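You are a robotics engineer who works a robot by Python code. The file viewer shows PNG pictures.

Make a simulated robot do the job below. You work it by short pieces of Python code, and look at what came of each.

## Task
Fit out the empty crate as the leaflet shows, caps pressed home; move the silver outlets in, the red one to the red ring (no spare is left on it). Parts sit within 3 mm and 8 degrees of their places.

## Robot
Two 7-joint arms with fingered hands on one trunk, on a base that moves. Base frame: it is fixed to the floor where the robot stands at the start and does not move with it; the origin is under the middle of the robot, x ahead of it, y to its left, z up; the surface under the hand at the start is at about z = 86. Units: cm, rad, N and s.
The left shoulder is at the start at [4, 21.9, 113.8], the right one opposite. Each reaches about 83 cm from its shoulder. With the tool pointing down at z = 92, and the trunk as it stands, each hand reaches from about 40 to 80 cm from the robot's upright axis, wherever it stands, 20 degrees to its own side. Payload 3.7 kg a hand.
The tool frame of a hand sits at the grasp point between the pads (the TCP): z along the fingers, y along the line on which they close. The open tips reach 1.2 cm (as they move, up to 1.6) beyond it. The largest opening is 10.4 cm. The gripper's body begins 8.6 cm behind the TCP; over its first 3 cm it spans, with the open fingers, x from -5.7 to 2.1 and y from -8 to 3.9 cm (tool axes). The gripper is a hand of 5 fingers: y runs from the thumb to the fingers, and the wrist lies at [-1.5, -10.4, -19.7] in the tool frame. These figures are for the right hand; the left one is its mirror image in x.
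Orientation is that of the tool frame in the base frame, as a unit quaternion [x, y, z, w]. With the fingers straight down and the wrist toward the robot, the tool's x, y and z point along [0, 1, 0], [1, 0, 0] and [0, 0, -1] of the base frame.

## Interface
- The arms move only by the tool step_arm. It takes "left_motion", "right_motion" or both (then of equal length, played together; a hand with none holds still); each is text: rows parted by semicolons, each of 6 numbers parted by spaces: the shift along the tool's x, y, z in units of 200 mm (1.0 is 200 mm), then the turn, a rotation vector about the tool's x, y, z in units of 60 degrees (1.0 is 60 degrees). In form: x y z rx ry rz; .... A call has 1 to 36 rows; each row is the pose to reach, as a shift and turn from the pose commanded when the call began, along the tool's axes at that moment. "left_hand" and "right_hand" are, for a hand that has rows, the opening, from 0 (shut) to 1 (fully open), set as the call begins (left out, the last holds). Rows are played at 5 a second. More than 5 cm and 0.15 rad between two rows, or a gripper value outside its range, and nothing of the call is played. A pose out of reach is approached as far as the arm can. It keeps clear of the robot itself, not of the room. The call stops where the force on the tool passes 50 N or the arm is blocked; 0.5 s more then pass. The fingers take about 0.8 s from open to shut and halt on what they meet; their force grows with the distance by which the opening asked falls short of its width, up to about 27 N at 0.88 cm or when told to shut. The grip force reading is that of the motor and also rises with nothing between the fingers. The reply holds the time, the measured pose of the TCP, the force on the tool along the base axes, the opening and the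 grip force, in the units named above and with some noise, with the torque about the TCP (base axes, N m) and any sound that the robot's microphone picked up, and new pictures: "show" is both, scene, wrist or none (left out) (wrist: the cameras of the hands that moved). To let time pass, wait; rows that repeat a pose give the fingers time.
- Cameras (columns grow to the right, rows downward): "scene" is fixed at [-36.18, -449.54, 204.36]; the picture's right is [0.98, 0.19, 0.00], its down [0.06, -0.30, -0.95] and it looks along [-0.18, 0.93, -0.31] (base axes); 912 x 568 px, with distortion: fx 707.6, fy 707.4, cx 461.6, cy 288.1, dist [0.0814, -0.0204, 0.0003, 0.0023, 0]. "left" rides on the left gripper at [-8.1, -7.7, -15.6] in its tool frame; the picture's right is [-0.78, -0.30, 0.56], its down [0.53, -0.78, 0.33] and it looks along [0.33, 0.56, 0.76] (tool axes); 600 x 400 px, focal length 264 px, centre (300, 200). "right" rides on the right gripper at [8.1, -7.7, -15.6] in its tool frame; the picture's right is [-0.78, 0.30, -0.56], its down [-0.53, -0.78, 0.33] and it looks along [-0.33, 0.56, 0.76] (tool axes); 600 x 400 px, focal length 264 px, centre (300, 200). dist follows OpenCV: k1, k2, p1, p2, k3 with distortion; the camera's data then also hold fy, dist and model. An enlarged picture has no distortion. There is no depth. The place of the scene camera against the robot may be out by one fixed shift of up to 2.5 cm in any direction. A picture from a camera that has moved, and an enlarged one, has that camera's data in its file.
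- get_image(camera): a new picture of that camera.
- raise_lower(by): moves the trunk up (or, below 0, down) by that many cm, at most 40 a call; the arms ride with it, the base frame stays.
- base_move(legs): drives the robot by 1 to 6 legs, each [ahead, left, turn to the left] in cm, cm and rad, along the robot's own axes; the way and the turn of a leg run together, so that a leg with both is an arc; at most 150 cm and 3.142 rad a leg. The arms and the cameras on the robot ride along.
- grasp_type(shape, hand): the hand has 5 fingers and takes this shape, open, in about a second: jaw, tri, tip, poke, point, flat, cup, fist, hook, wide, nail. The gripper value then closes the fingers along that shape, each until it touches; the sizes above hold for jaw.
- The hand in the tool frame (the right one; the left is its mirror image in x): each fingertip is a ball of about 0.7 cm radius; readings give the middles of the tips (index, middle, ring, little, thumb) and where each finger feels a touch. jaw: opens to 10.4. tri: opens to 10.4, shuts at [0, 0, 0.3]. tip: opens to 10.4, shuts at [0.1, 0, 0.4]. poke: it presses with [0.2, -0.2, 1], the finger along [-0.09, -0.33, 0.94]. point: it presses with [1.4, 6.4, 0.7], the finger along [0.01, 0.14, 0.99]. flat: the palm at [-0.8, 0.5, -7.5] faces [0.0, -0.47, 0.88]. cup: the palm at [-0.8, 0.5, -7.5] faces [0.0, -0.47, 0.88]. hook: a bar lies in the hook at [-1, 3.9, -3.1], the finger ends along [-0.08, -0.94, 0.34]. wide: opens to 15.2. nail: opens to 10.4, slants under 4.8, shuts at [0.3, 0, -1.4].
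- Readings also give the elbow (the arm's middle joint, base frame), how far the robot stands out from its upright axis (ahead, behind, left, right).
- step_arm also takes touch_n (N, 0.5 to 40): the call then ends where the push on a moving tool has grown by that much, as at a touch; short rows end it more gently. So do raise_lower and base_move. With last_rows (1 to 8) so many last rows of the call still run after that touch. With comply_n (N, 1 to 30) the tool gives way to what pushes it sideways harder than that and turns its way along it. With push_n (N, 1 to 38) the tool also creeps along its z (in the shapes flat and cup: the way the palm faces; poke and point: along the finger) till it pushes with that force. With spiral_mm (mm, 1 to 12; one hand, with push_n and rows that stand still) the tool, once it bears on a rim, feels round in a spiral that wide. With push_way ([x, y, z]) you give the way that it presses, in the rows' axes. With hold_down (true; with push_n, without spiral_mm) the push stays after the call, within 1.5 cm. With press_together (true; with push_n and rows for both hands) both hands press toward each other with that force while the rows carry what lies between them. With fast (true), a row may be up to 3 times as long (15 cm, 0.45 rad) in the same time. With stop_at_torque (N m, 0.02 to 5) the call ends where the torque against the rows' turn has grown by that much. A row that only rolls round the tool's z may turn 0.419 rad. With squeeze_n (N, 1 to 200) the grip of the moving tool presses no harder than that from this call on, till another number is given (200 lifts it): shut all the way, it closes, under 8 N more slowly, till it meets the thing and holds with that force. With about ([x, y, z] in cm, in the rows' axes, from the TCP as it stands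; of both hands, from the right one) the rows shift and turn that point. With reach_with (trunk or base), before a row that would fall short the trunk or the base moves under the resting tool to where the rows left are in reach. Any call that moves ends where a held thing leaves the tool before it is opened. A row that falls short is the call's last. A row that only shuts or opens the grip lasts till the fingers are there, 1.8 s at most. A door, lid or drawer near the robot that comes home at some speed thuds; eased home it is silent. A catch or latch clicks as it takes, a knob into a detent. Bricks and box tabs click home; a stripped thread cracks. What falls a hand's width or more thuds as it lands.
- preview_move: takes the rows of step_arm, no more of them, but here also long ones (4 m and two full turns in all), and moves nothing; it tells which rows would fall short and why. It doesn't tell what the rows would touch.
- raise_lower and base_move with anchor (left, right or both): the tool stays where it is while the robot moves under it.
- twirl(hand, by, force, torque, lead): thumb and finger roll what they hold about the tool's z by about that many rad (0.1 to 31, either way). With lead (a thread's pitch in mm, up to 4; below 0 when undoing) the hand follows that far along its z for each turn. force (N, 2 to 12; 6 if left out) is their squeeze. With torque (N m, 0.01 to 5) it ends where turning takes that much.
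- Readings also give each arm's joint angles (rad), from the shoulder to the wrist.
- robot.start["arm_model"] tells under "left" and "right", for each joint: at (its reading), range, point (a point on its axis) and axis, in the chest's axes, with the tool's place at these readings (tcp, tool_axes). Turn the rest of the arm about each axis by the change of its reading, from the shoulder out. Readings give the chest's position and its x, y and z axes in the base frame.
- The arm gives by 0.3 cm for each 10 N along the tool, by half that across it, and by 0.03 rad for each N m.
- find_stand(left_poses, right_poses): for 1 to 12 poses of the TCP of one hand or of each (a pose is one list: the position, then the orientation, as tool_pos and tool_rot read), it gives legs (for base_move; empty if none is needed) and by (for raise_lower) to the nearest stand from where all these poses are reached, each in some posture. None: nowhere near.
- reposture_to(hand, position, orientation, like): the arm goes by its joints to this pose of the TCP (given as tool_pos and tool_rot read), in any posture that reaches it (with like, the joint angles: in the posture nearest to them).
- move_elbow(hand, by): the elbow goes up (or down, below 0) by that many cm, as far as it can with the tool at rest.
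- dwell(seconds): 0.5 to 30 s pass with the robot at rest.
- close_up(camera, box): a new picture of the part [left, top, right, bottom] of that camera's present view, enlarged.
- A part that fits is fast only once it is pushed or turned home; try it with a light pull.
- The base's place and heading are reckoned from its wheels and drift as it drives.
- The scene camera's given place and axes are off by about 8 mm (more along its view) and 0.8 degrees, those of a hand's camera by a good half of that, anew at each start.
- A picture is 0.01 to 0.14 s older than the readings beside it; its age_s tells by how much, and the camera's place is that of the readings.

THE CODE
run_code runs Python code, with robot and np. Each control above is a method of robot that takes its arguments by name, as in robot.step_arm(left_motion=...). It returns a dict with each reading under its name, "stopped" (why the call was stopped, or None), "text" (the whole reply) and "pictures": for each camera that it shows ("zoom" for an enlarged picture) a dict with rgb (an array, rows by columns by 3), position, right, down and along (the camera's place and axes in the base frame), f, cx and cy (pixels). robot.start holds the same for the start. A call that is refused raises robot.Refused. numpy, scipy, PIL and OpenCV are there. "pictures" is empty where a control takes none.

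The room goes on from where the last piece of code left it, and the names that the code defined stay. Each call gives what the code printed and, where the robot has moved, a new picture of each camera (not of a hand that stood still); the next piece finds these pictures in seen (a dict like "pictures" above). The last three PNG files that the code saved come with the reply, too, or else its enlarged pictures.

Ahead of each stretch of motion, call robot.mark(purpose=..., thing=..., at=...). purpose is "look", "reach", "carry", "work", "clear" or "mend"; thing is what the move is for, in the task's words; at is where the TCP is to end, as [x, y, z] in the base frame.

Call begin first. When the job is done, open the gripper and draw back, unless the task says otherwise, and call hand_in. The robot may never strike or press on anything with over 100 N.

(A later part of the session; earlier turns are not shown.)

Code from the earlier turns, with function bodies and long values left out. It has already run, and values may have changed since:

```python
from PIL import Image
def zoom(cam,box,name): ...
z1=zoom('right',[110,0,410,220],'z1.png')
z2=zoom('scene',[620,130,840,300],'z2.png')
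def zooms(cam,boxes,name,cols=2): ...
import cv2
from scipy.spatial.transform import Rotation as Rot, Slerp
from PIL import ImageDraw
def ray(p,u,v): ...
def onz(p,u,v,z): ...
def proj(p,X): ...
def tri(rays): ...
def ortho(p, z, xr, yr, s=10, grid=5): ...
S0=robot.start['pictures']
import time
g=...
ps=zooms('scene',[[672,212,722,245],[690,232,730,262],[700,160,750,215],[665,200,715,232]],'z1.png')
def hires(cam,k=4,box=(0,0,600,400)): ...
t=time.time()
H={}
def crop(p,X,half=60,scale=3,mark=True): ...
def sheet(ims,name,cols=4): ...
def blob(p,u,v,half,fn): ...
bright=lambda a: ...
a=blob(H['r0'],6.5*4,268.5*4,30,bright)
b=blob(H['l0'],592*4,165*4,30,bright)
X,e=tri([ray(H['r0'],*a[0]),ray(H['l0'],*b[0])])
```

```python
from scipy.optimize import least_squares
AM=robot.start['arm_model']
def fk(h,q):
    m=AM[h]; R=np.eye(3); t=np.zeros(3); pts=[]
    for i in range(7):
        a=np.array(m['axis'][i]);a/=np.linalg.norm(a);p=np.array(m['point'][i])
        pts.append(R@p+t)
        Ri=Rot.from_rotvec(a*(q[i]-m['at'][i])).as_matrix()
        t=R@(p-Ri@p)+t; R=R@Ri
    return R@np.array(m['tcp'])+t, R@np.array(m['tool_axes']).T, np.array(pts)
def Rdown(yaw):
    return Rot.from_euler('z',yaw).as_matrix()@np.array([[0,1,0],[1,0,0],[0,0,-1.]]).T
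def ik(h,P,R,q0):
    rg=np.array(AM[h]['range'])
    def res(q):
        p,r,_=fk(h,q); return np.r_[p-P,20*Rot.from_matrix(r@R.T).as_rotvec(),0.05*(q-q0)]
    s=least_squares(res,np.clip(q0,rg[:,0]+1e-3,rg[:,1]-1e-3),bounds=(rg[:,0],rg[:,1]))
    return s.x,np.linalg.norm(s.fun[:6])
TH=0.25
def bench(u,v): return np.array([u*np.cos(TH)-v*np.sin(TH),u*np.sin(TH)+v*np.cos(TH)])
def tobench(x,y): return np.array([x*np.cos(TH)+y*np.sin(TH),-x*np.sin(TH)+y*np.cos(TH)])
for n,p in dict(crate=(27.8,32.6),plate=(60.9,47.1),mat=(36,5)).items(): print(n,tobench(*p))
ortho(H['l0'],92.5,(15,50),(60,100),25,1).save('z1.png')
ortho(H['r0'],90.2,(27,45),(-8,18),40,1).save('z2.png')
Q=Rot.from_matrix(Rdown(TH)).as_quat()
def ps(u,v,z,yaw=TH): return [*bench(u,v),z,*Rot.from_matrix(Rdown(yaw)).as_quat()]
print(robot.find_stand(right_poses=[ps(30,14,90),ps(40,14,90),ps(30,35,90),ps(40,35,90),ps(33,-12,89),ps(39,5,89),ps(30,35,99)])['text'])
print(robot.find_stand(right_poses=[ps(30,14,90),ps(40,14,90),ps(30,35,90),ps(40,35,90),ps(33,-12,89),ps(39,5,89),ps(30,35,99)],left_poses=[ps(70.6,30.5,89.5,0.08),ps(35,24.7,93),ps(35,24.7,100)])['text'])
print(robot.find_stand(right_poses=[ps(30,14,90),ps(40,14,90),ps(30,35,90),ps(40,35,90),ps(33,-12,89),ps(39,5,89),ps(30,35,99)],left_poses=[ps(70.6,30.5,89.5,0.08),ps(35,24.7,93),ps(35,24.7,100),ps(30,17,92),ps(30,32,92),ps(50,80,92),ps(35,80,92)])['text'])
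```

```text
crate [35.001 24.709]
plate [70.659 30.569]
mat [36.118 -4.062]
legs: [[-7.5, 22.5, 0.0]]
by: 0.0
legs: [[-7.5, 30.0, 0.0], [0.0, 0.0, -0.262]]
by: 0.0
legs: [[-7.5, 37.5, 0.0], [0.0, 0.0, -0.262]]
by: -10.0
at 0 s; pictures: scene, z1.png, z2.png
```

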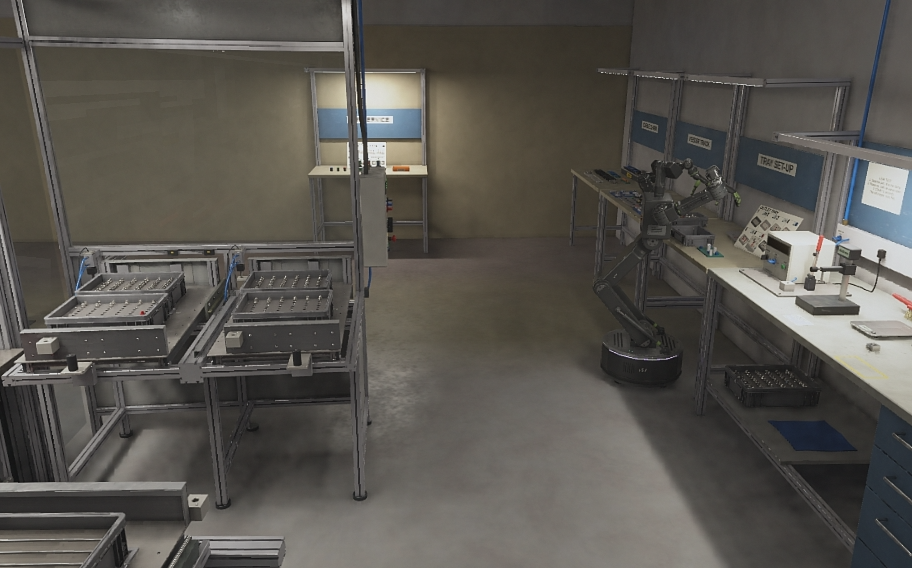

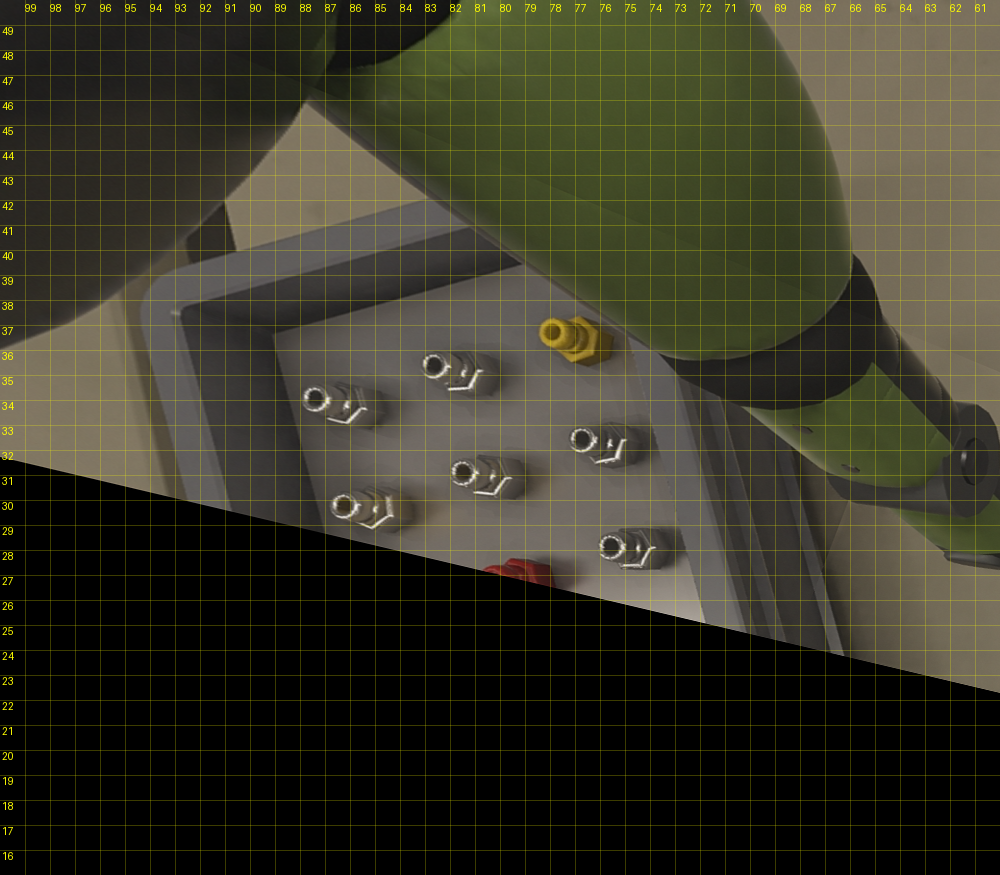

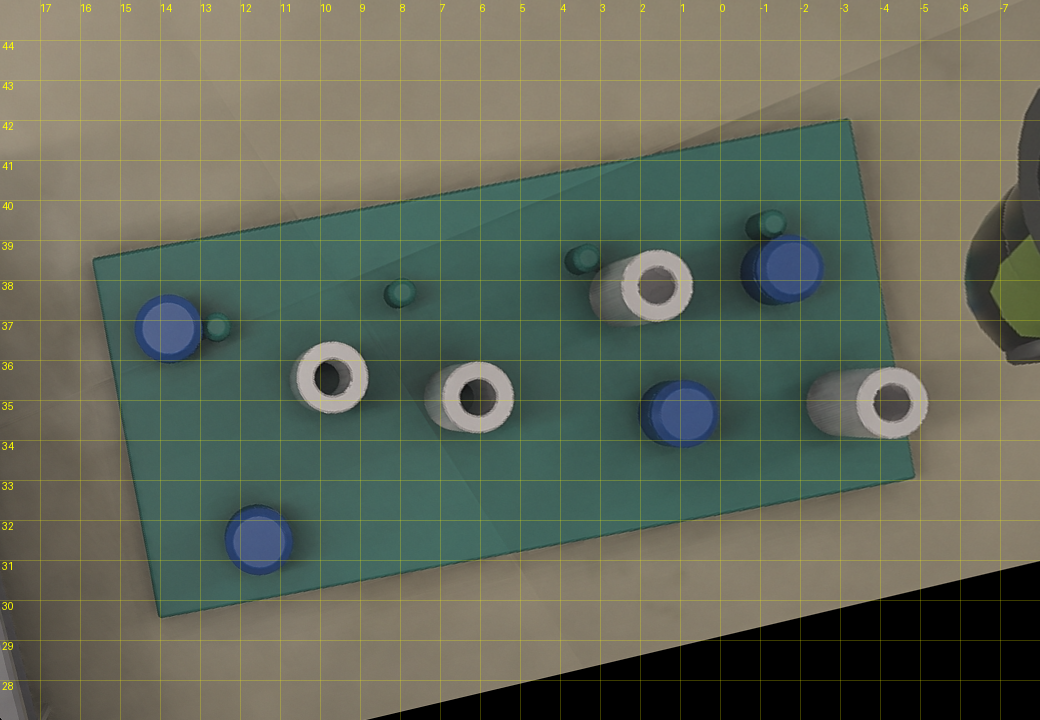

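```python
st=dict(robot.start)
def pose(h,s=None):
    s=s or st
    return np.array(s[h+'_tool_pos'],float), Rot.from_quat(s[h+'_tool_rot']).as_matrix()
def row(P0,R0,P,R):
    return np.r_[R0.T@(np.array(P)-P0)/20, Rot.from_matrix(R0.T@R).as_rotvec()/(np.pi/3)]
def txt(rows): return '; '.join(' '.join('%.5f'%x for x in r) for r in rows)
def prev(h,poses):
    P0,R0=pose(h)
    r=robot.preview_move(**{h+'_motion':txt([row(P0,R0,P,R) for P,R in poses])})
    return r['text']
D=Rdown(0)
for x in (68,72,76,80):
    print(x,prev('left',[((50,25,105),D),((x,8,100),Rdown(-0.17)),((x,8,89.5),Rdown(-0.17))]))
for x in (34,38,42):
    print('R',x,prev('right',[((x,-30,100),D),((x,-30,89),D),((x,-12,100),D),((x,-12,89),D),((x,10,100),D),((x,10,89),D)]))
    print('L',x,prev('left',[((x,40,100),D),((x,40,92),D),((x,0,100),D),((x,0,92),D),((x,-12,100),D),((x,-12,92),D)]))
```

```text
68 every row is in reach
left fingertips at the last pose, as now bent (base frame): [[73.4, 6.5, 89.2], [73.8, 8.1, 89.1], [74.2, 9.8, 89.5], [74.2, 11.3, 91.4], [62.0, 9.1, 89.3]]
72 every row is in reach
left fingertips at the last pose, as now bent (base frame): [[77.4, 6.5, 89.2], [77.8, 8.1, 89.1], [78.2, 9.8, 89.5], [78.2, 11.3, 91.4], [66.0, 9.1, 89.3]]
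76 left hand would fall short: row 2, 3 (row 2: the arm is stretched; short by 2.2 cm and 0.017 rad; no clear posture reaches the last pose from here; it does with the base 10.0 cm ahead and 0.0 to the left; it does with the tool turned by [-0.087, -0.524, 0.0] rad about the base axes; with reach_with the robot looks for a place from which the rows are in reach)
left fingertips at the last pose, as now bent (base frame): [[81.4, 6.5, 89.1], [81.8, 8.1, 89.0], [82.2, 9.8, 89.5], [82.2, 11.3, 91.4], [70.0, 9.1, 89.3]]
80 left hand would fall short: row 2, 3 (row 2: joint 4 at its end (1 is at the shoulder); short by 6.4 cm and 0.017 rad; no clear posture reaches the last pose from here; it does with the base 20.0 cm ahead and 0.0 to the left; with reach_with the robot looks for a place from which the rows are in reach)
left fingertips at the last pose, as now bent (base frame): [[85.4, 6.5, 89.1], [85.8, 8.1, 89.0], [86.2, 9.8, 89.5], [86.2, 11.3, 91.4], [74.0, 9.1, 89.3]]
R 34 right hand would fall short: row 1, 2, 3, 4, 5 (row 1: joint 4 at its end (1 is at the shoulder); short by 3.5 cm and 0.0 rad; another posture of the arm reaches the last pose; with reach_with the robot looks for a place from which the rows are in reach)
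right fingertips at the last pose, as now bent (base frame): [[39.7, 10.6, 88.8], [39.8, 8.9, 88.7], [39.8, 7.2, 89.1], [39.6, 5.7, 91.0], [28.0, 10.0, 88.9]]
L 34 left hand would fall short: row 3, 4, 5, 6 (row 3: joint 4 at its end (1 is at the shoulder); short by 32.7 cm and 0.0 rad; another posture of the arm reaches the last pose; with reach_with the robot looks for a place from which the rows are in reach)
left fingertips at the last pose, as now bent (base frame): [[39.6, -12.6, 91.7], [39.7, -10.9, 91.6], [39.8, -9.2, 92.0], [39.5, -7.7, 93.9], [27.9, -12.0, 91.8]]
R 38 every row is in reach
right fingertips at the last pose, as now bent (base frame): [[43.7, 10.6, 88.8], [43.8, 8.9, 88.7], [43.8, 7.2, 89.1], [43.6, 5.7, 91.0], [32.0, 10.0, 88.9]]
L 38 left hand would fall short: row 6 (row 6: the arm would meet the other arm; short by 1.0 cm and 0.0 rad; another posture of the arm reaches the last pose; with reach_with the robot looks for a place from which the rows are in reach)
left fingertips at the last pose, as now bent (base frame): [[43.6, -12.6, 91.7], [43.7, -10.9, 91.6], [43.8, -9.2, 92.0], [43.5, -7.7, 93.9], [31.9, -12.0, 91.8]]
R 42 every row is in reach
right fingertips at the last pose, as now bent (base frame): [[47.7, 10.6, 88.8], [47.8, 8.9, 88.7], [47.8, 7.2, 89.1], [47.6, 5.7, 91.0], [36.0, 10.0, 88.9]]
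L 42 left hand would fall short: row 3, 4, 5, 6 (row 3: the arm would meet the other arm; short by 6.7 cm and 0.0 rad; another posture of the arm reaches the last pose; with reach_with the robot looks for a place from which the rows are in reach)
left fingertips at the last pose, as now bent (base frame): [[47.6, -12.6, 91.7], [47.7, -10.9, 91.6], [47.8, -9.2, 92.0], [47.5, -7.7, 93.9], [35.9, -12.0, 91.8]]
at 0 s; pictures: scene
```

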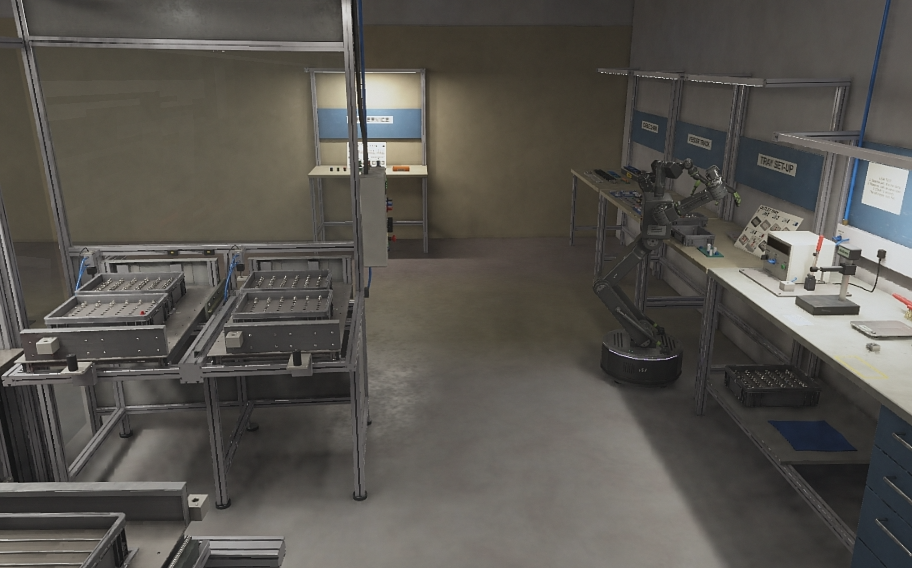

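```python
LOG=[]
def upd(r):
    global st
    st=dict(st); st.update({k:v for k,v in r.items() if k!='pictures'}); LOG.append({k:v for k,v in r.items() if k not in('pictures','text')}); return r
H['r0']['tool']=pose('right'); H['l0']['tool']=pose('left'); H['r0']['stand']=H['l0']['stand']=0
robot.mark(purpose='reach',thing='spacer',at=[35.5,9.7,89.2])
r=upd(robot.base_move(legs=[[-12.2,29.1,0.247]])); print(r['text'])
r=upd(robot.grasp_type(shape='tri',hand='right')); print(r['text'])
```

```text
time: 2.7
left_tool_pos: [4.67, 82.21, 114.54]
left_tool_rot: [0.614, 0.789, -0.002, 0.001]
left_contact_force: [-0.4, 0.1, 0.6]
left_ft_torque: [-0.01, -0.03, -0.03]
left_grip_width: 10.36
left_grasp_force: 0.1
left_shape: jaw
left_fingertips: [[-0.63, 5.77, 0.27], [1.11, 5.89, 0.44], [2.79, 5.99, -0.07], [4.25, 5.73, -1.96], [0.04, -5.83, 0.13]]
left_joint angles: [0.93, 1.946, -0.431, 1.859, 1.887, -1.358, 0.12]
left_elbow: [-31.74, 75.85, 121.77]
right_tool_pos: [24.54, 41.63, 116.82]
right_tool_rot: [0.613, 0.79, -0.002, 0.001]
right_contact_force: [-0.3, -0.3, -0.3]
right_ft_torque: [-0.05, -0.01, 0.0]
right_grip_width: 10.36
right_grasp_force: 0.0
right_shape: jaw
right_fingertips: [[0.64, 5.85, 0.26], [-1.01, 5.96, 0.37], [-2.75, 6.0, -0.01], [-4.33, 5.76, -1.92], [0.02, -5.88, 0.14]]
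right_joint angles: [2.11, 0.183, -1.401, 1.679, -1.658, 1.731, -1.662]
right_elbow: [20.92, 9.08, 130.14]
trunk travel left (down, up): [-37.5, 9.6]
robot x, y, heading: [-15.53, 26.58, 0.251]
stands out: [50.0, 36.0, 58.5, 31.0]
chest position: [-15.39, 26.97, 113.76]
chest axes: [[0.969, 0.247, -0.0004], [-0.247, 0.969, -0.0032], [-0.0004, 0.0032, 1.0]]
time: 3.6
left_tool_pos: [4.86, 82.2, 114.66]
left_tool_rot: [0.614, 0.789, -0.001, 0.001]
left_contact_force: [0.4, 0.1, -0.7]
left_ft_torque: [-0.01, -0.01, -0.02]
left_grip_width: 10.36
left_grasp_force: 0.1
left_shape: jaw
left_fingertips: [[-0.63, 5.77, 0.27], [1.11, 5.89, 0.44], [2.79, 5.99, -0.07], [4.25, 5.73, -1.96], [0.04, -5.83, 0.13]]
left_joint angles: [0.93, 1.946, -0.431, 1.859, 1.887, -1.358, 0.12]
left_elbow: [-31.72, 75.8, 121.9]
right_tool_pos: [24.46, 41.53, 116.81]
right_tool_rot: [0.613, 0.79, -0.002, 0.0]
right_contact_force: [0.8, -0.2, -0.7]
right_ft_torque: [0.01, -0.01, -0.03]
right_grip_width: 10.22
right_grasp_force: 0.0
right_shape: tri
right_fingertips: [[0.78, 5.83, 0.39], [-0.96, 5.9, 0.39], [-2.45, -0.58, -5.02], [-3.55, -0.85, -5.59], [0.02, -5.88, 0.14]]
right_joint angles: [2.112, 0.183, -1.401, 1.679, -1.658, 1.731, -1.662]
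right_elbow: [20.92, 9.08, 130.14]
trunk travel left (down, up): [-37.5, 9.6]
robot x, y, heading: [-15.53, 26.58, 0.251]
stands out: [50.0, 36.0, 58.4, 31.2]
chest position: [-15.3, 26.82, 113.64]
chest axes: [[0.9691, 0.2468, -0.0007], [-0.2468, 0.9691, -0.0022], [0.0001, 0.0023, 1.0]]
at 4 s; pictures: scene, right, left
```

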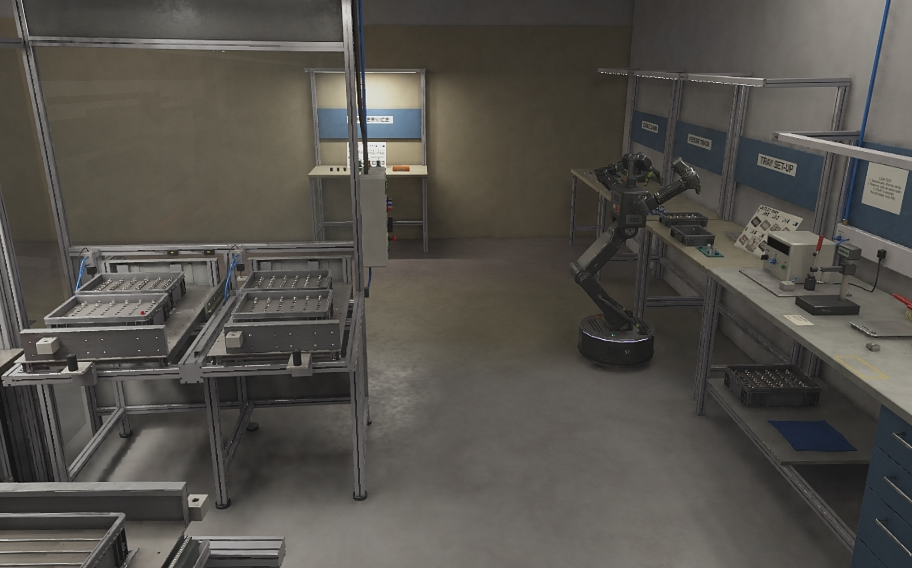

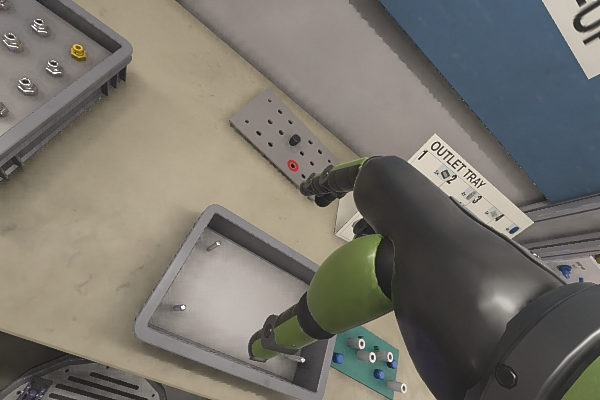

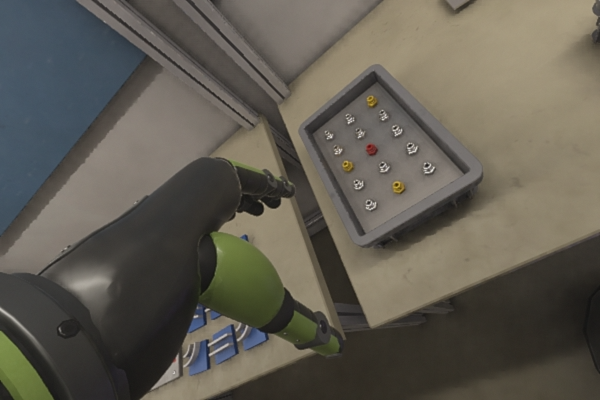

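```python
H['r1']=hires('right',4); H['l1']=hires('left',4,(150,0,600,400))
for k in('r1','l1'): H[k]['stand']=1; print({a:b for a,b in H[k].items() if a!='rgb'})
print(seen['right']['position'],seen['left']['position'])
def bortho(p,z,ur,vr,s=20,grid=1):
    # top view in bench axes: up = +u, left = +v
    q=dict(p); Rz=Rot.from_euler('z',-TH).as_matrix()
    for a in('position','right','down','along'): q[a]=Rz@np.array(p[a])
    return ortho(q,z,ur,vr,s,grid)
sheet([bortho(H['r1'],92.5,(28,62),(58,83),24),bortho(H['l1'],92.5,(28,62),(58,83),24)],'z1.png',2)
bortho(H['r1'],91.7,(22,48),(-16,42),24).save('z2.png')
u,v=proj(S0['scene'],[22,42,121]); print(u,v)
zooms('scene',[[u-35,v-28,u+35,v+22]],'z3.png',1)
```

```text
{'position': array([ 15.06,  47.7 , 132.29]), 'right': array([ 0.479, -0.678,  0.557]), 'down': array([-0.621, -0.71 , -0.331]), 'along': array([ 0.621, -0.188, -0.761]), 'f': 1056.1, 'cx': 1200.0, 'cy': 800.0, 'cam': 'right', 'spread': 7.105427357601002e-15, 'stand': 1}
{'position': array([ -0.72,  72.46, 130.3 ]), 'right': array([-0.094, -0.826, -0.556]), 'down': array([-0.886,  0.324, -0.333]), 'along': array([ 0.455,  0.461, -0.762]), 'f': 1056.1, 'cx': 600.0, 'cy': 800.0, 'cam': 'left', 'spread': 2.842170943040401e-14, 'stand': 1}
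[ 15.06  47.7  132.29] [ -0.72  72.46 130.3 ]
692.1632584160257 189.45580684263527
at 4 s; pictures: z1.png, z2.png, z3.png
```

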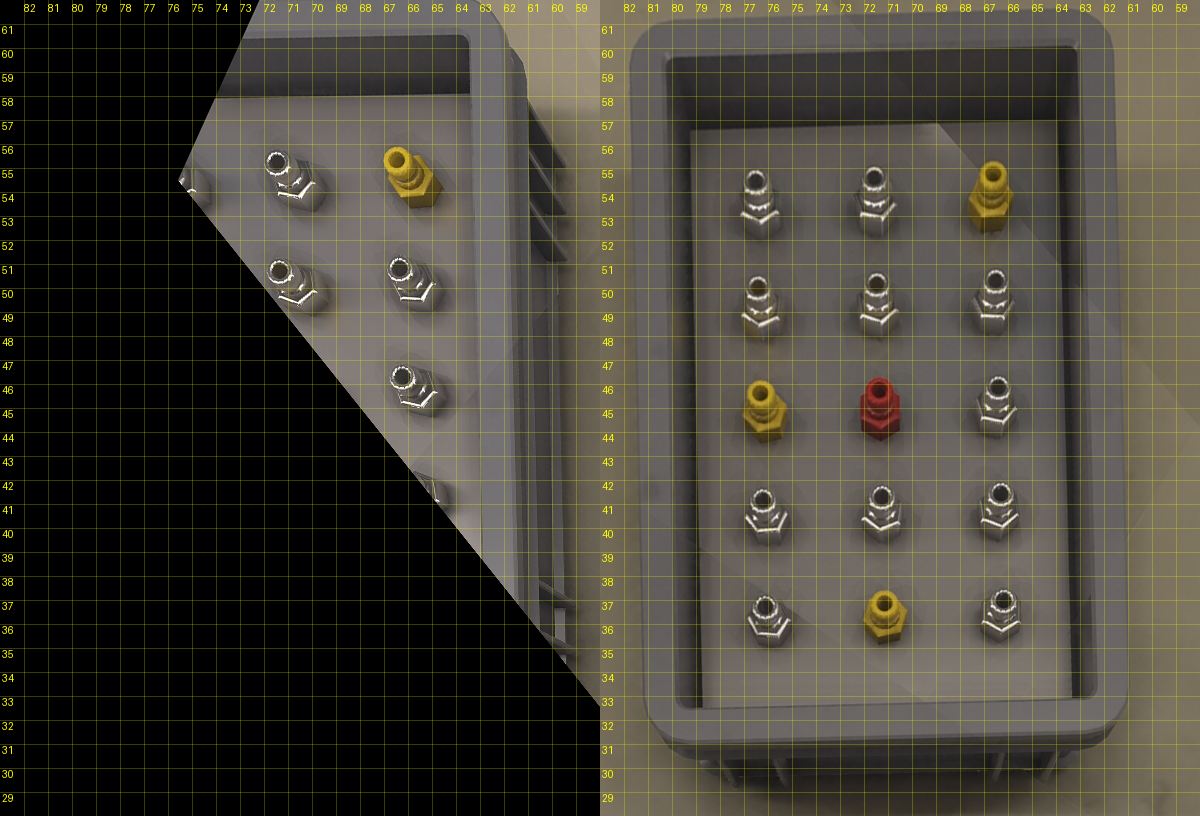

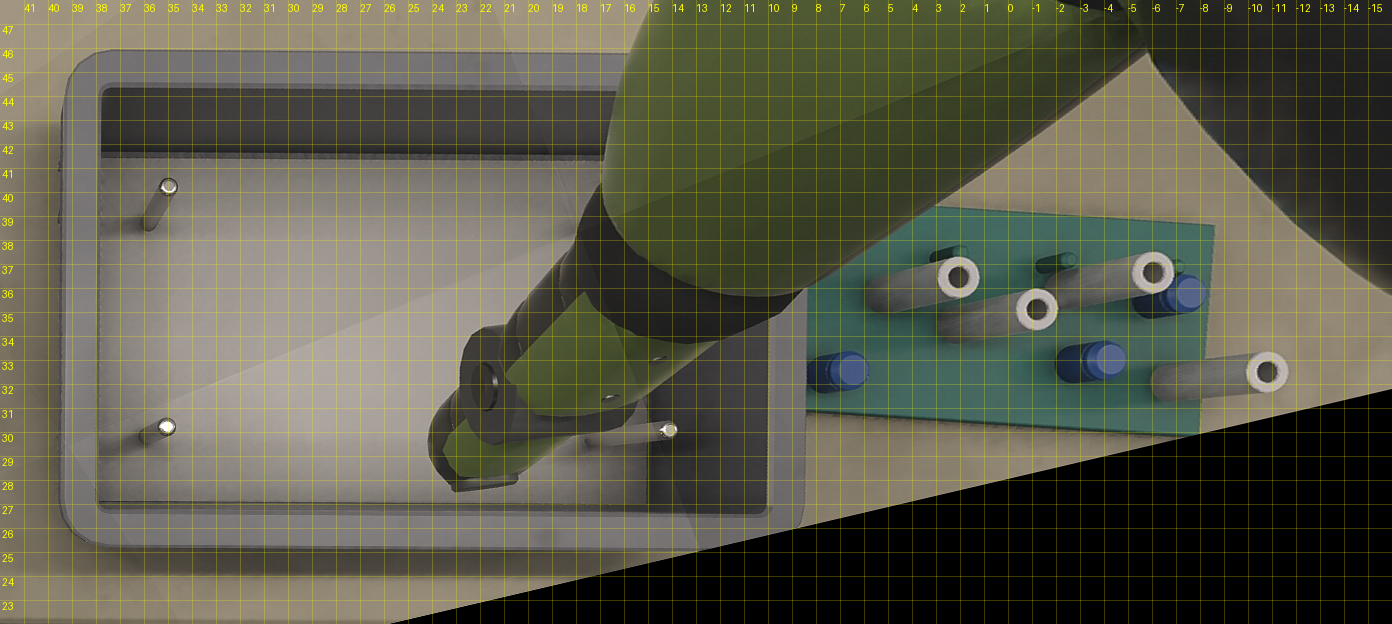

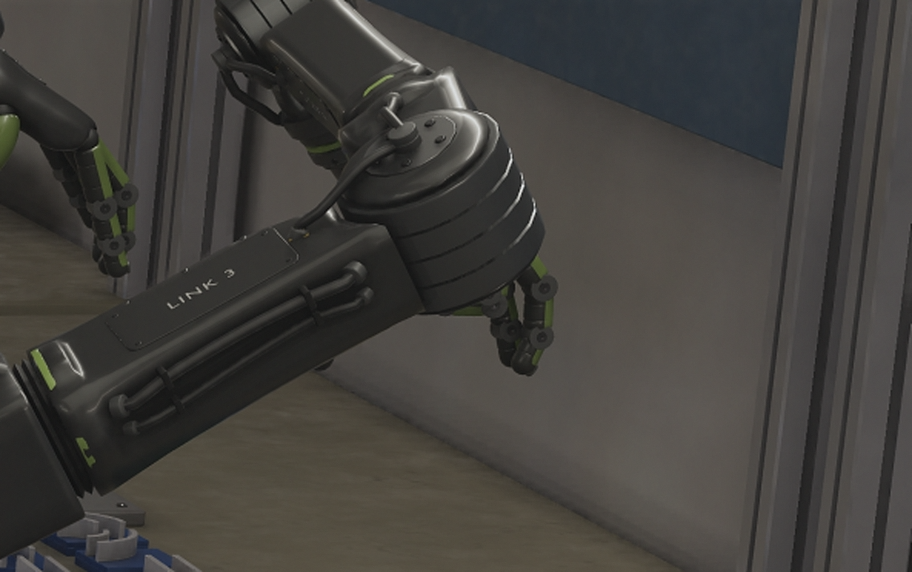

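```python
CAMN={}
for h,k in(('right','r0'),('left','l0')):
    P,R=H[k]['tool']; p=H[k]
    print(h,R.T@(p['position']-P),R.T@p['right'],R.T@p['down'],R.T@p['along'])
def drawball(p,d,X,r,u0=0,v0=0,sc=1,col=(255,0,255)):
    o=np.array(p['position']); a=X-o; L=np.linalg.norm(a); a/=L
    e1=np.cross(a,[0.3,0.5,0.8]);e1/=np.linalg.norm(e1);e2=np.cross(a,e1)
    t=np.linspace(0,2*np.pi,40); rr=r*np.sqrt(1-(r/L)**2)
    C=X-a*r*r/L+rr*(np.outer(np.cos(t),e1)+np.outer(np.sin(t),e2))
    uv=(proj(p,C)-[u0,v0])*sc; d.line([tuple(x) for x in uv],fill=col)
def tipsview(p,h,s,half=110,sc=2,idx=(0,1,4),PR=None):
    P,R=PR or pose(h,s); ims=[]
    for i in idx:
        X=P+R@np.array(s[h+'_fingertips'][i]); im=crop(p,X,half,sc); u,v=proj(p,X)
        drawball(p,ImageDraw.Draw(im),X,0.7,int(round(u))-half,int(round(v))-half,sc); ims.append(im)
    return ims
sheet(tipsview(H['r1'],'right',st)+tipsview(H['l0'],'left',robot.start),'z1.png',3)
```

```text
right [  8.356  -7.74  -15.504] [-0.777  0.297 -0.555] [-0.535 -0.777  0.333] [-0.332  0.556  0.762]
left [ -8.062  -7.888 -15.6  ] [-0.775 -0.297  0.557] [ 0.536 -0.777  0.331] [0.334 0.555 0.761]
at 4 s; pictures: z1.png
```

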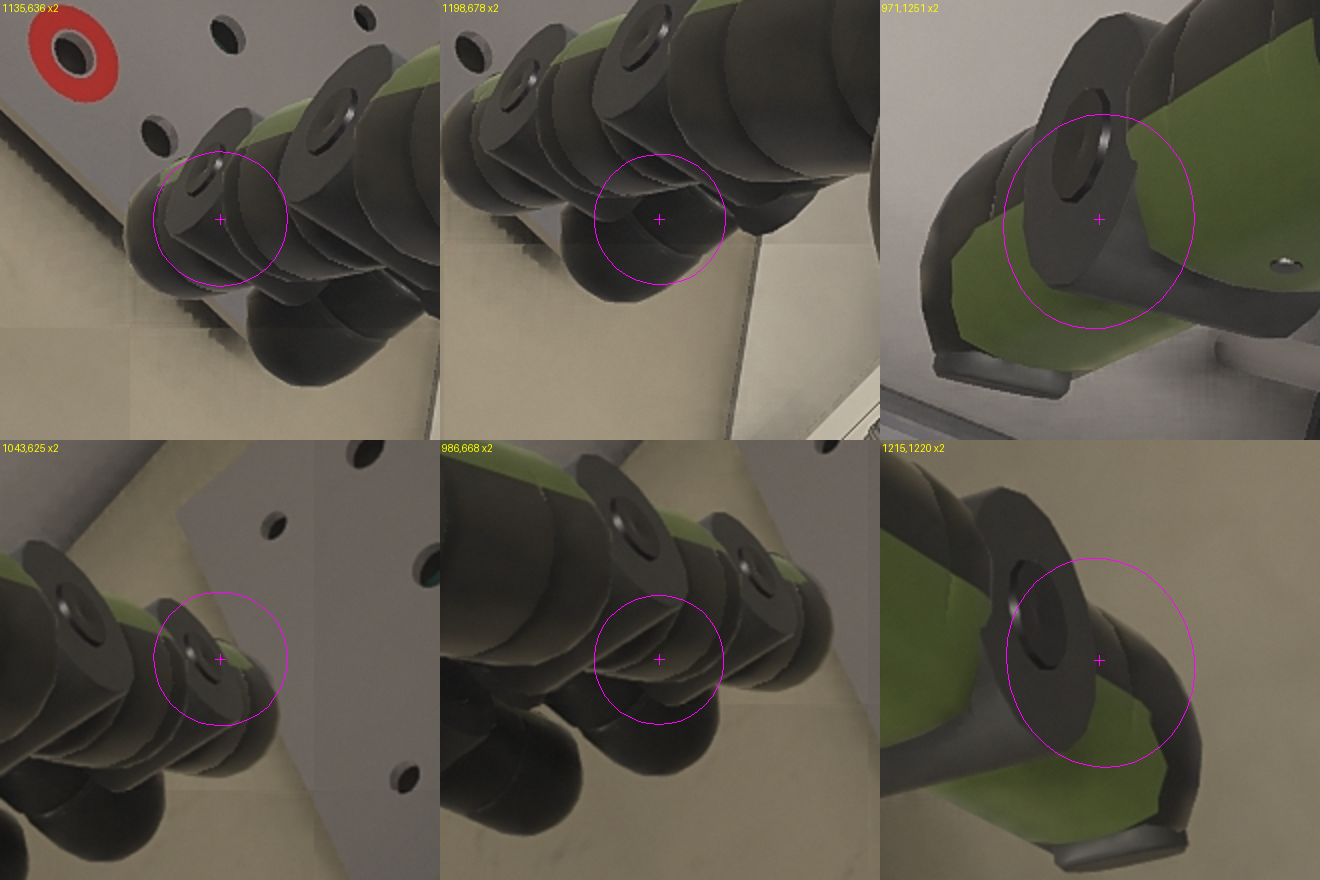

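```python
def B(u,v,z): return np.array([*bench(u,v),z])
def toB(P): return np.array([*tobench(P[0],P[1]),P[2]])
def orthoR(M):
    U,_,V=np.linalg.svd(M); return U@V
def camR(p): return orthoR(np.array([p['right'],p['down'],p['along']]).T)
# stated mount of each camera in its tool frame
_a=np.array([-0.3327,0.5553,0.7622]); _r=np.array([-0.7762,0.2970,-0.5561]); _d=np.cross(_a,_r)
MT={'right':np.array([8.1,-7.7,-15.6]),'left':np.array([-8.1,-7.7,-15.6])}
MR={'right':orthoR(np.array([_r,_d,_a]).T)}
Mx=np.diag([-1.,1,1]); MR['left']=Mx@MR['right']@Mx
def campose(h,p=None):
    p=p or robot.get_image(camera=h)['pictures'][h]
    R=camR(p)@MR[h].T; return np.array(p['position'])-R@MT[h],R
for k,h in(('r0','right'),('l0','left'),('r1','right'),('l1','left')):
    P,R=campose(h,H[k]); print(k,P,Rot.from_matrix(R).as_quat())
def path(P0,R0,wps,v=18.,w=0.6,blend=2.5,acc=40.,vend=None):
    """smooth way through waypoints [(P,R)], sampled at 5 rows a second"""
    Ps=[np.array(P0,float)]+[np.array(a,float) for a,_ in wps]; Rs=[R0]+[b for _,b in wps]
    rv=[Rot.from_matrix(r@R0.T).as_rotvec()*(v/w) for r in Rs]
    Z=np.array([np.r_[a,b] for a,b in zip(Ps,rv)]); pts=[Z[0]]
    for i in range(1,len(Z)-1):
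        a,b=Z[i-1]-Z[i],Z[i+1]-Z[i]; la,lb=np.linalg.norm(a),np.linalg.norm(b)
        bl=blend[i-1] if hasattr(blend,'__len__') else blend
        A=Z[i]+a/la*min(bl,la/2 if i>1 else la*0.8); C=Z[i]+b/lb*min(bl,lb/2 if i<len(Z)-2 else lb*0.8)
        for t in np.linspace(0,1,12): pts.append((1-t)**2*A+2*t*(1-t)*Z[i]+t*t*C)
    pts.append(Z[-1]); pts=np.array(pts); s=np.r_[0,np.cumsum(np.linalg.norm(np.diff(pts,axis=0),axis=1)+1e-9)]; L=s[-1]
    ss=np.linspace(0,L,400); sm=(ss[1:]+ss[:-1])/2
    vv=np.minimum(v,np.minimum(np.sqrt(2*acc*sm),np.sqrt(2*acc*0.6*(L-sm))))
    T=np.r_[0,np.cumsum(np.diff(ss)/vv)]; n=max(1,int(np.ceil(T[-1]/0.2)))
    sk=np.interp(np.arange(1,n+1)/n*T[-1],T,ss)
    out=[]
    for x in sk:
        z=np.array([np.interp(x,s,pts[:,j]) for j in range(6)])
        out.append((z[:3],Rot.from_rotvec(z[3:]*w/v).as_matrix()@R0))
    return out
def brief(r,h):
    print('t',r['time'],'stop',r['stopped'],'| B',toB(campose(h)[0]),'F',r[h+'_contact_force'],'T',r[h+'_ft_torque'],'w',r[h+'_grip_width'],'g',r[h+'_grasp_force'])
    print('  tips',r[h+'_fingertips'][0],r[h+'_fingertips'][1],r[h+'_fingertips'][4],{k:v for k,v in r.items() if k not in robot.start and k!='pictures'})
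def move(h,wps,hand=None,v=18.,w=0.6,blend=2.5,hold=0,pre=0,quiet=False,**kw):
    P0,R0=campose(h); ps=path(P0,R0,wps,v,w,blend); ps=[(P0,R0)]*pre+ps+[ps[-1]]*hold
    a={h+'_motion':txt([row(P0,R0,P,R) for P,R in ps])}
    if hand is not None: a[h+'_hand']=float(hand)
    r=upd(robot.step_arm(**a,**kw))
    if not quiet: brief(r,h)
    return r
robot.mark(purpose='reach',thing='spacer',at=[35.5,9.7,89.8])
r=move('right',[(B(35.8,14,104),Rdown(TH-0.15))],hand=3.0/10.4)
print(r['text'])
print(campose('right'))
```

```text
r0 [ 42.372   4.769 116.727] [ 0.707  0.707 -0.001  0.001]
l0 [ 33.128  48.818 114.694] [0.707 0.707 0.001 0.   ]
r1 [ 24.527  41.715 116.708] [ 0.614  0.789 -0.     0.001]
l1 [  4.715  82.218 114.696] [ 0.613  0.79  -0.     0.   ]
t 6.7 stop None | B [ 35.61   13.659 104.171] F [-0.4, -0.8, 0.1] T [-0.02, -0.01, 0.02] w 3.05 g 0.1
  tips [0.89, 2.21, 0.42] [-0.87, 2.16, 0.37] [0.0, -2.24, 0.26] {"right joints allow a turn about the tool's z of": [5.236, -0.873]}
time: 6.7
left_tool_pos: [4.84, 82.21, 114.65]
left_tool_rot: [0.614, 0.789, -0.001, 0.001]
left_contact_force: [0.4, -0.2, -0.4]
left_ft_torque: [0.0, -0.01, 0.01]
left_grip_width: 10.36
left_grasp_force: 0.0
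left_shape: jaw
left_fingertips: [[-0.63, 5.77, 0.27], [1.11, 5.89, 0.44], [2.79, 5.99, -0.07], [4.25, 5.73, -1.96], [0.04, -5.83, 0.13]]
left_joint angles: [0.932, 1.946, -0.435, 1.854, 1.887, -1.358, 0.115]
left_elbow: [-31.72, 75.8, 121.9]
right_tool_pos: [31.24, 22.11, 104.21]
right_tool_rot: [0.67, 0.742, 0.0, 0.0]
right_contact_force: [-0.4, -0.8, 0.1]
right_ft_torque: [-0.02, -0.01, 0.02]
right_grip_width: 3.05
right_grasp_force: 0.1
right_shape: tri
right_fingertips: [[0.89, 2.21, 0.42], [-0.87, 2.16, 0.37], [-2.52, -0.77, -5.47], [-3.56, -0.79, -6.1], [0.0, -2.24, 0.26]]
right_joint angles: [1.963, 0.838, -1.635, 2.187, -1.869, 1.552, -1.653]
right_elbow: [19.75, -10.07, 122.37]
right joints allow a turn about the tool's z of: [5.236, -0.873]
trunk travel left (down, up): [-37.5, 9.6]
robot x, y, heading: [-15.53, 26.58, 0.251]
stands out: [49.8, 36.1, 58.3, 50.4]
chest position: [-15.39, 26.74, 113.69]
chest axes: [[0.9691, 0.2468, -0.0005], [-0.2468, 0.9691, -0.0011], [0.0002, 0.0012, 1.0]]
(array([ 31.124,  22.044, 104.171]), array([[-0.102,  0.995,  0.   ],
       [ 0.995,  0.102,  0.   ],
       [ 0.   ,  0.   , -1.   ]]))
at 7 s; pictures: scene, right
```

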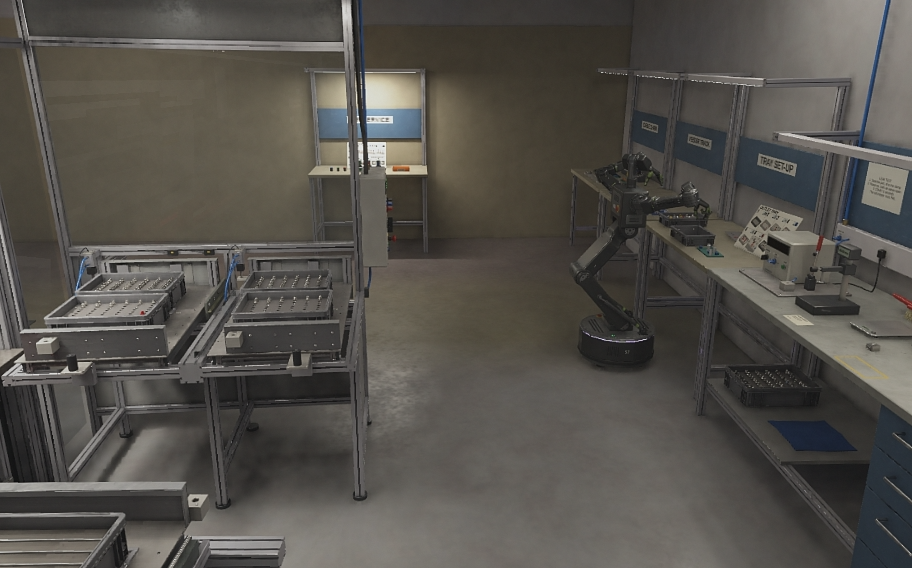

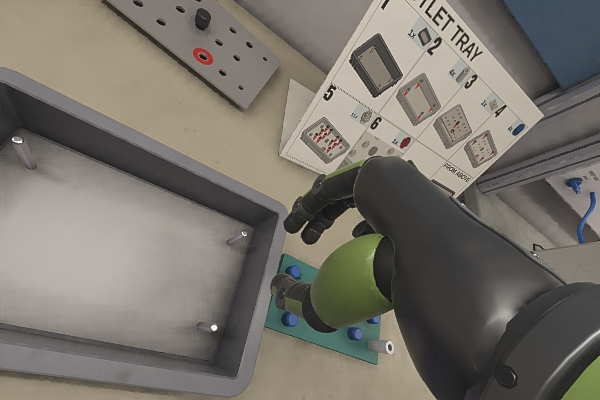

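```python
H['r2']=hires('right',4); H['r2']['stand']=1; H['r2']['st']=dict(st)
print(campose('left'),campose('left',H['l1']))
SC=S0['scene']
def sview(X,name='z3.png',hw=28,hh=18):
    u,v=proj(SC,X); return zooms('scene',[[u-hw,v-hh,u+hw,v+hh]],name,1)[0]
p=sview([30,22,107]); 
P,R=campose('right')
print(proj(p,P))
sheet(tipsview(H['r2'],'right',st,PR=(P,R)),'z1.png',3)
zooms('right',[[420,140,500,200]],'z2.png',1)
```

```text
(array([  4.694,  82.227, 114.675]), array([[-0.249,  0.968, -0.   ],
       [ 0.968,  0.249, -0.   ],
       [-0.   , -0.   , -1.   ]])) (array([  4.715,  82.218, 114.696]), array([[-0.25 ,  0.968,  0.   ],
       [ 0.968,  0.25 , -0.   ],
       [-0.   , -0.   , -1.   ]]))
[479.069 355.089]
at 7 s; pictures: z3.png, z1.png, z2.png
```

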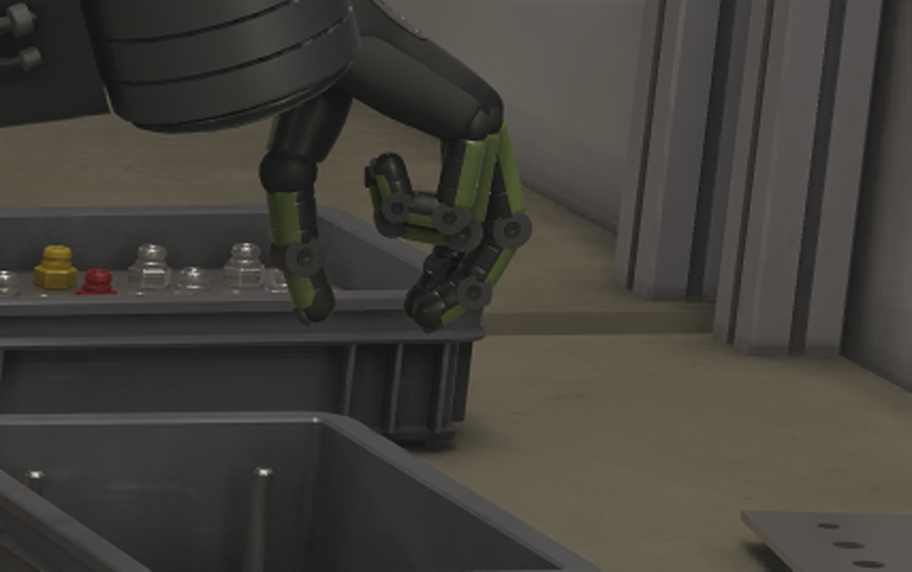

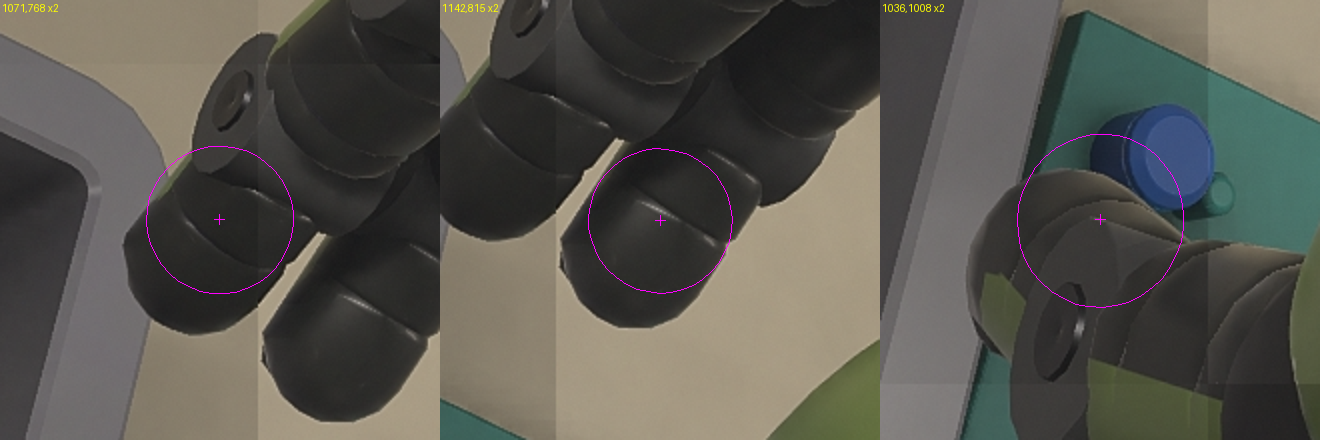

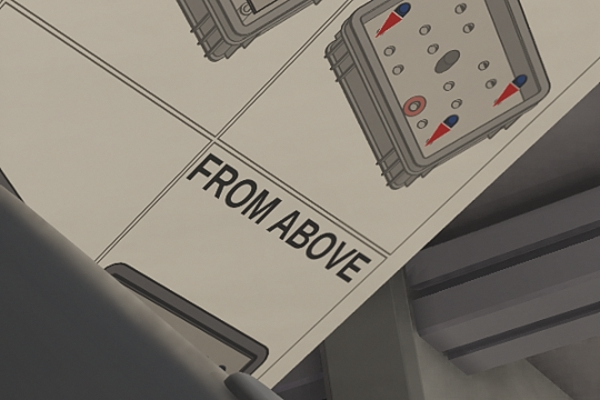

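```python
from scipy.ndimage import map_coordinates, gaussian_filter, gaussian_filter1d
def patch(p,X,half,s=60):
    n=int(2*half*s); g=(np.arange(n)+.5)/s-half
    A,Bb=np.meshgrid(-g,-g,indexing='ij'); P=np.stack([X[0]+A,X[1]+Bb,np.full_like(A,X[2])],-1)
    uv=proj(p,P).astype(np.float32)-0.5
    return cv2.remap(p['rgb'],uv[...,0],uv[...,1],cv2.INTER_CUBIC)
def inview(p,X,m=10):
    u,v=proj(p,X); h,w=p['rgb'].shape[:2]; return m<u<w-m and m<v<h-m
GRAY=lambda a:a.mean(-1)
RED=lambda a:a[...,0]-(a[...,1]+a[...,2])/2
BLUE=lambda a:a[...,2]-(a[...,1]+a[...,0])/2
def fitc(p,X,r,pol=0,search=0.6,ch=GRAY,dr=0.06,s=60,arc=None,clip=12,band=0.07,fixr=False):
    """circle in the level plane through X; pol +1: brighter inside, -1: darker inside, 0: either"""
    X=np.array(X,float); half=r+search+0.35; im=patch(p,X,half,s); g=gaussian_filter(ch(im.astype(float)),1.0)
    gy,gx=np.gradient(g); n=g.shape[0]; c0=(n-1)/2
    t=np.linspace(0,2*np.pi,90,endpoint=False)
    if arc is not None: t=np.linspace(arc[0],arc[1],60)
    ca,sa=-np.cos(t),-np.sin(t)   # row, col steps (t=0: +x, t=90deg: +y)
    def edge(R_,C_):
        e=-(map_coordinates(gy,[R_,C_],order=1)*ca+map_coordinates(gx,[R_,C_],order=1)*sa)
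        return e*pol if pol else np.abs(e)
    off=np.arange(-search*s,search*s+.1,1.5); best=(-1e9,)
    O1,O2=np.meshgrid(off,off,indexing='ij')
    for rr in np.arange(r-dr,r+dr+1e-6,0.03):
        e=np.clip(edge(c0+O1[...,None]+rr*s*ca,c0+O2[...,None]+rr*s*sa),-clip/3,clip); e=(np.sign(e)*np.sqrt(np.abs(e))).mean(-1)
        i=np.unravel_index(np.argmax(e),e.shape)
        if e[i]>best[0]: best=(e[i],c0+off[i[0]],c0+off[i[1]],rr*s)
    _,a,b,rr=best
    for it in range(2):
        ds=np.arange(-band*s,band*s+.01,0.25)[:,None]
        e=edge(a+(rr+ds)*ca,b+(rr+ds)*sa); k=e.argmax(0); w=np.clip(e.max(0),0,clip)*((k>0)&(k<len(ds)-1))
        pr,pc=a+(rr+ds[k,0])*ca,b+(rr+ds[k,0])*sa; w=np.sqrt(w/clip)
        sol=least_squares(lambda z:w*(np.hypot(pr-z[0],pc-z[1])-(r*s if fixr else z[2])),[a,b,rr],loss='cauchy',f_scale=0.5); a,b,rr=sol.x
        if fixr: rr=r*s
    res=np.hypot(pr-a,pc-b)-rr; good=float(np.mean((np.abs(res)<1.2)&(w>0.25)))
    C=X+np.array([-(a-c0)/s,-(b-c0)/s,0])
    I=Image.fromarray(im).resize((240,240),Image.BICUBIC); k=240/n; d=ImageDraw.Draw(I)
    for tt in t[::4]:
        x,y=(b+.5-rr*np.sin(tt))*k,(a+.5-rr*np.cos(tt))*k; d.ellipse([x-.8,y-.8,x+.8,y+.8],fill=(255,0,255))
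    d.point(((b+.5)*k,(a+.5)*k),fill=(255,0,255)); d.text((2,228),'r%.3f g%.2f'%(rr/s,good),fill=(255,255,0))
    return dict(X=C,r=rr/s,good=good,uv=proj(p,C),im=I)
def lab(I,s):
    ImageDraw.Draw(I).text((2,2),s,fill=(255,255,0)); return I
FE={}  # name: (guess, radius, polarity, channel)
for n,(x,y) in dict(S1=(35.55,9.7),S2=(35.05,6.05),S3=(37.85,1.55),S4=(34.95,-4.3)).items(): FE[n]=[np.array([x,y,90.2]),0.9,1,GRAY]
for n,(u,v) in dict(PFL=(40.1,35.2),PNL=(30.1,35.2),PNR=(30.05,14.3),PFR=(40.05,14.25)).items(): FE[n]=[B(u,v,91.7),0.36,0,GRAY]
for n,(x,y) in dict(C1=(36.9,13.8),C2=(31.35,11.5),C3=(34.65,0.2),C4=(38.5,-2.5)).items(): FE[n]=[np.array([x,y,88.05]),0.6,1,GRAY]
pc=np.array([60.95,47.1,87.5]); pa=0.085
def plate_pt(a,b,c=None,ang=None):
    c=pc if c is None else c; ang=pa if ang is None else ang
    return c+np.array([a*np.cos(ang)-b*np.sin(ang),a*np.sin(ang)+b*np.cos(ang),0])
FE['RING']=[plate_pt(-5,-3.5),1.55,1,RED]
for a in(-5,0,5):
    for b in(-7,-3.5,3.5,7):
        if (a,b)!=(-5,-3.5): FE['H%g_%g'%(a,b)]=[plate_pt(a,b),0.65,0,GRAY]
OBS={}
def observe(k,names,search=0.6,p=None):
    ims=[]
    for n in names:
        X,r,pol,ch=FE[n]
        if not inview(p or H[k],X,25): continue
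        f=fitc(p or H[k],X,r,pol,search,ch); OBS[k,n]=f; ims.append(lab(f['im'],k+' '+n))
    return ims
ims=[]
for k in('r0','r1','r2','l0'): ims+=observe(k,['S1','S2','S3','S4','PFL','PNL','PNR','PFR','C1','C2','C3','C4','RING'],0.7)
sheet(ims,'z1.png',7)
```

```text
at 7 s; pictures: z1.png
```

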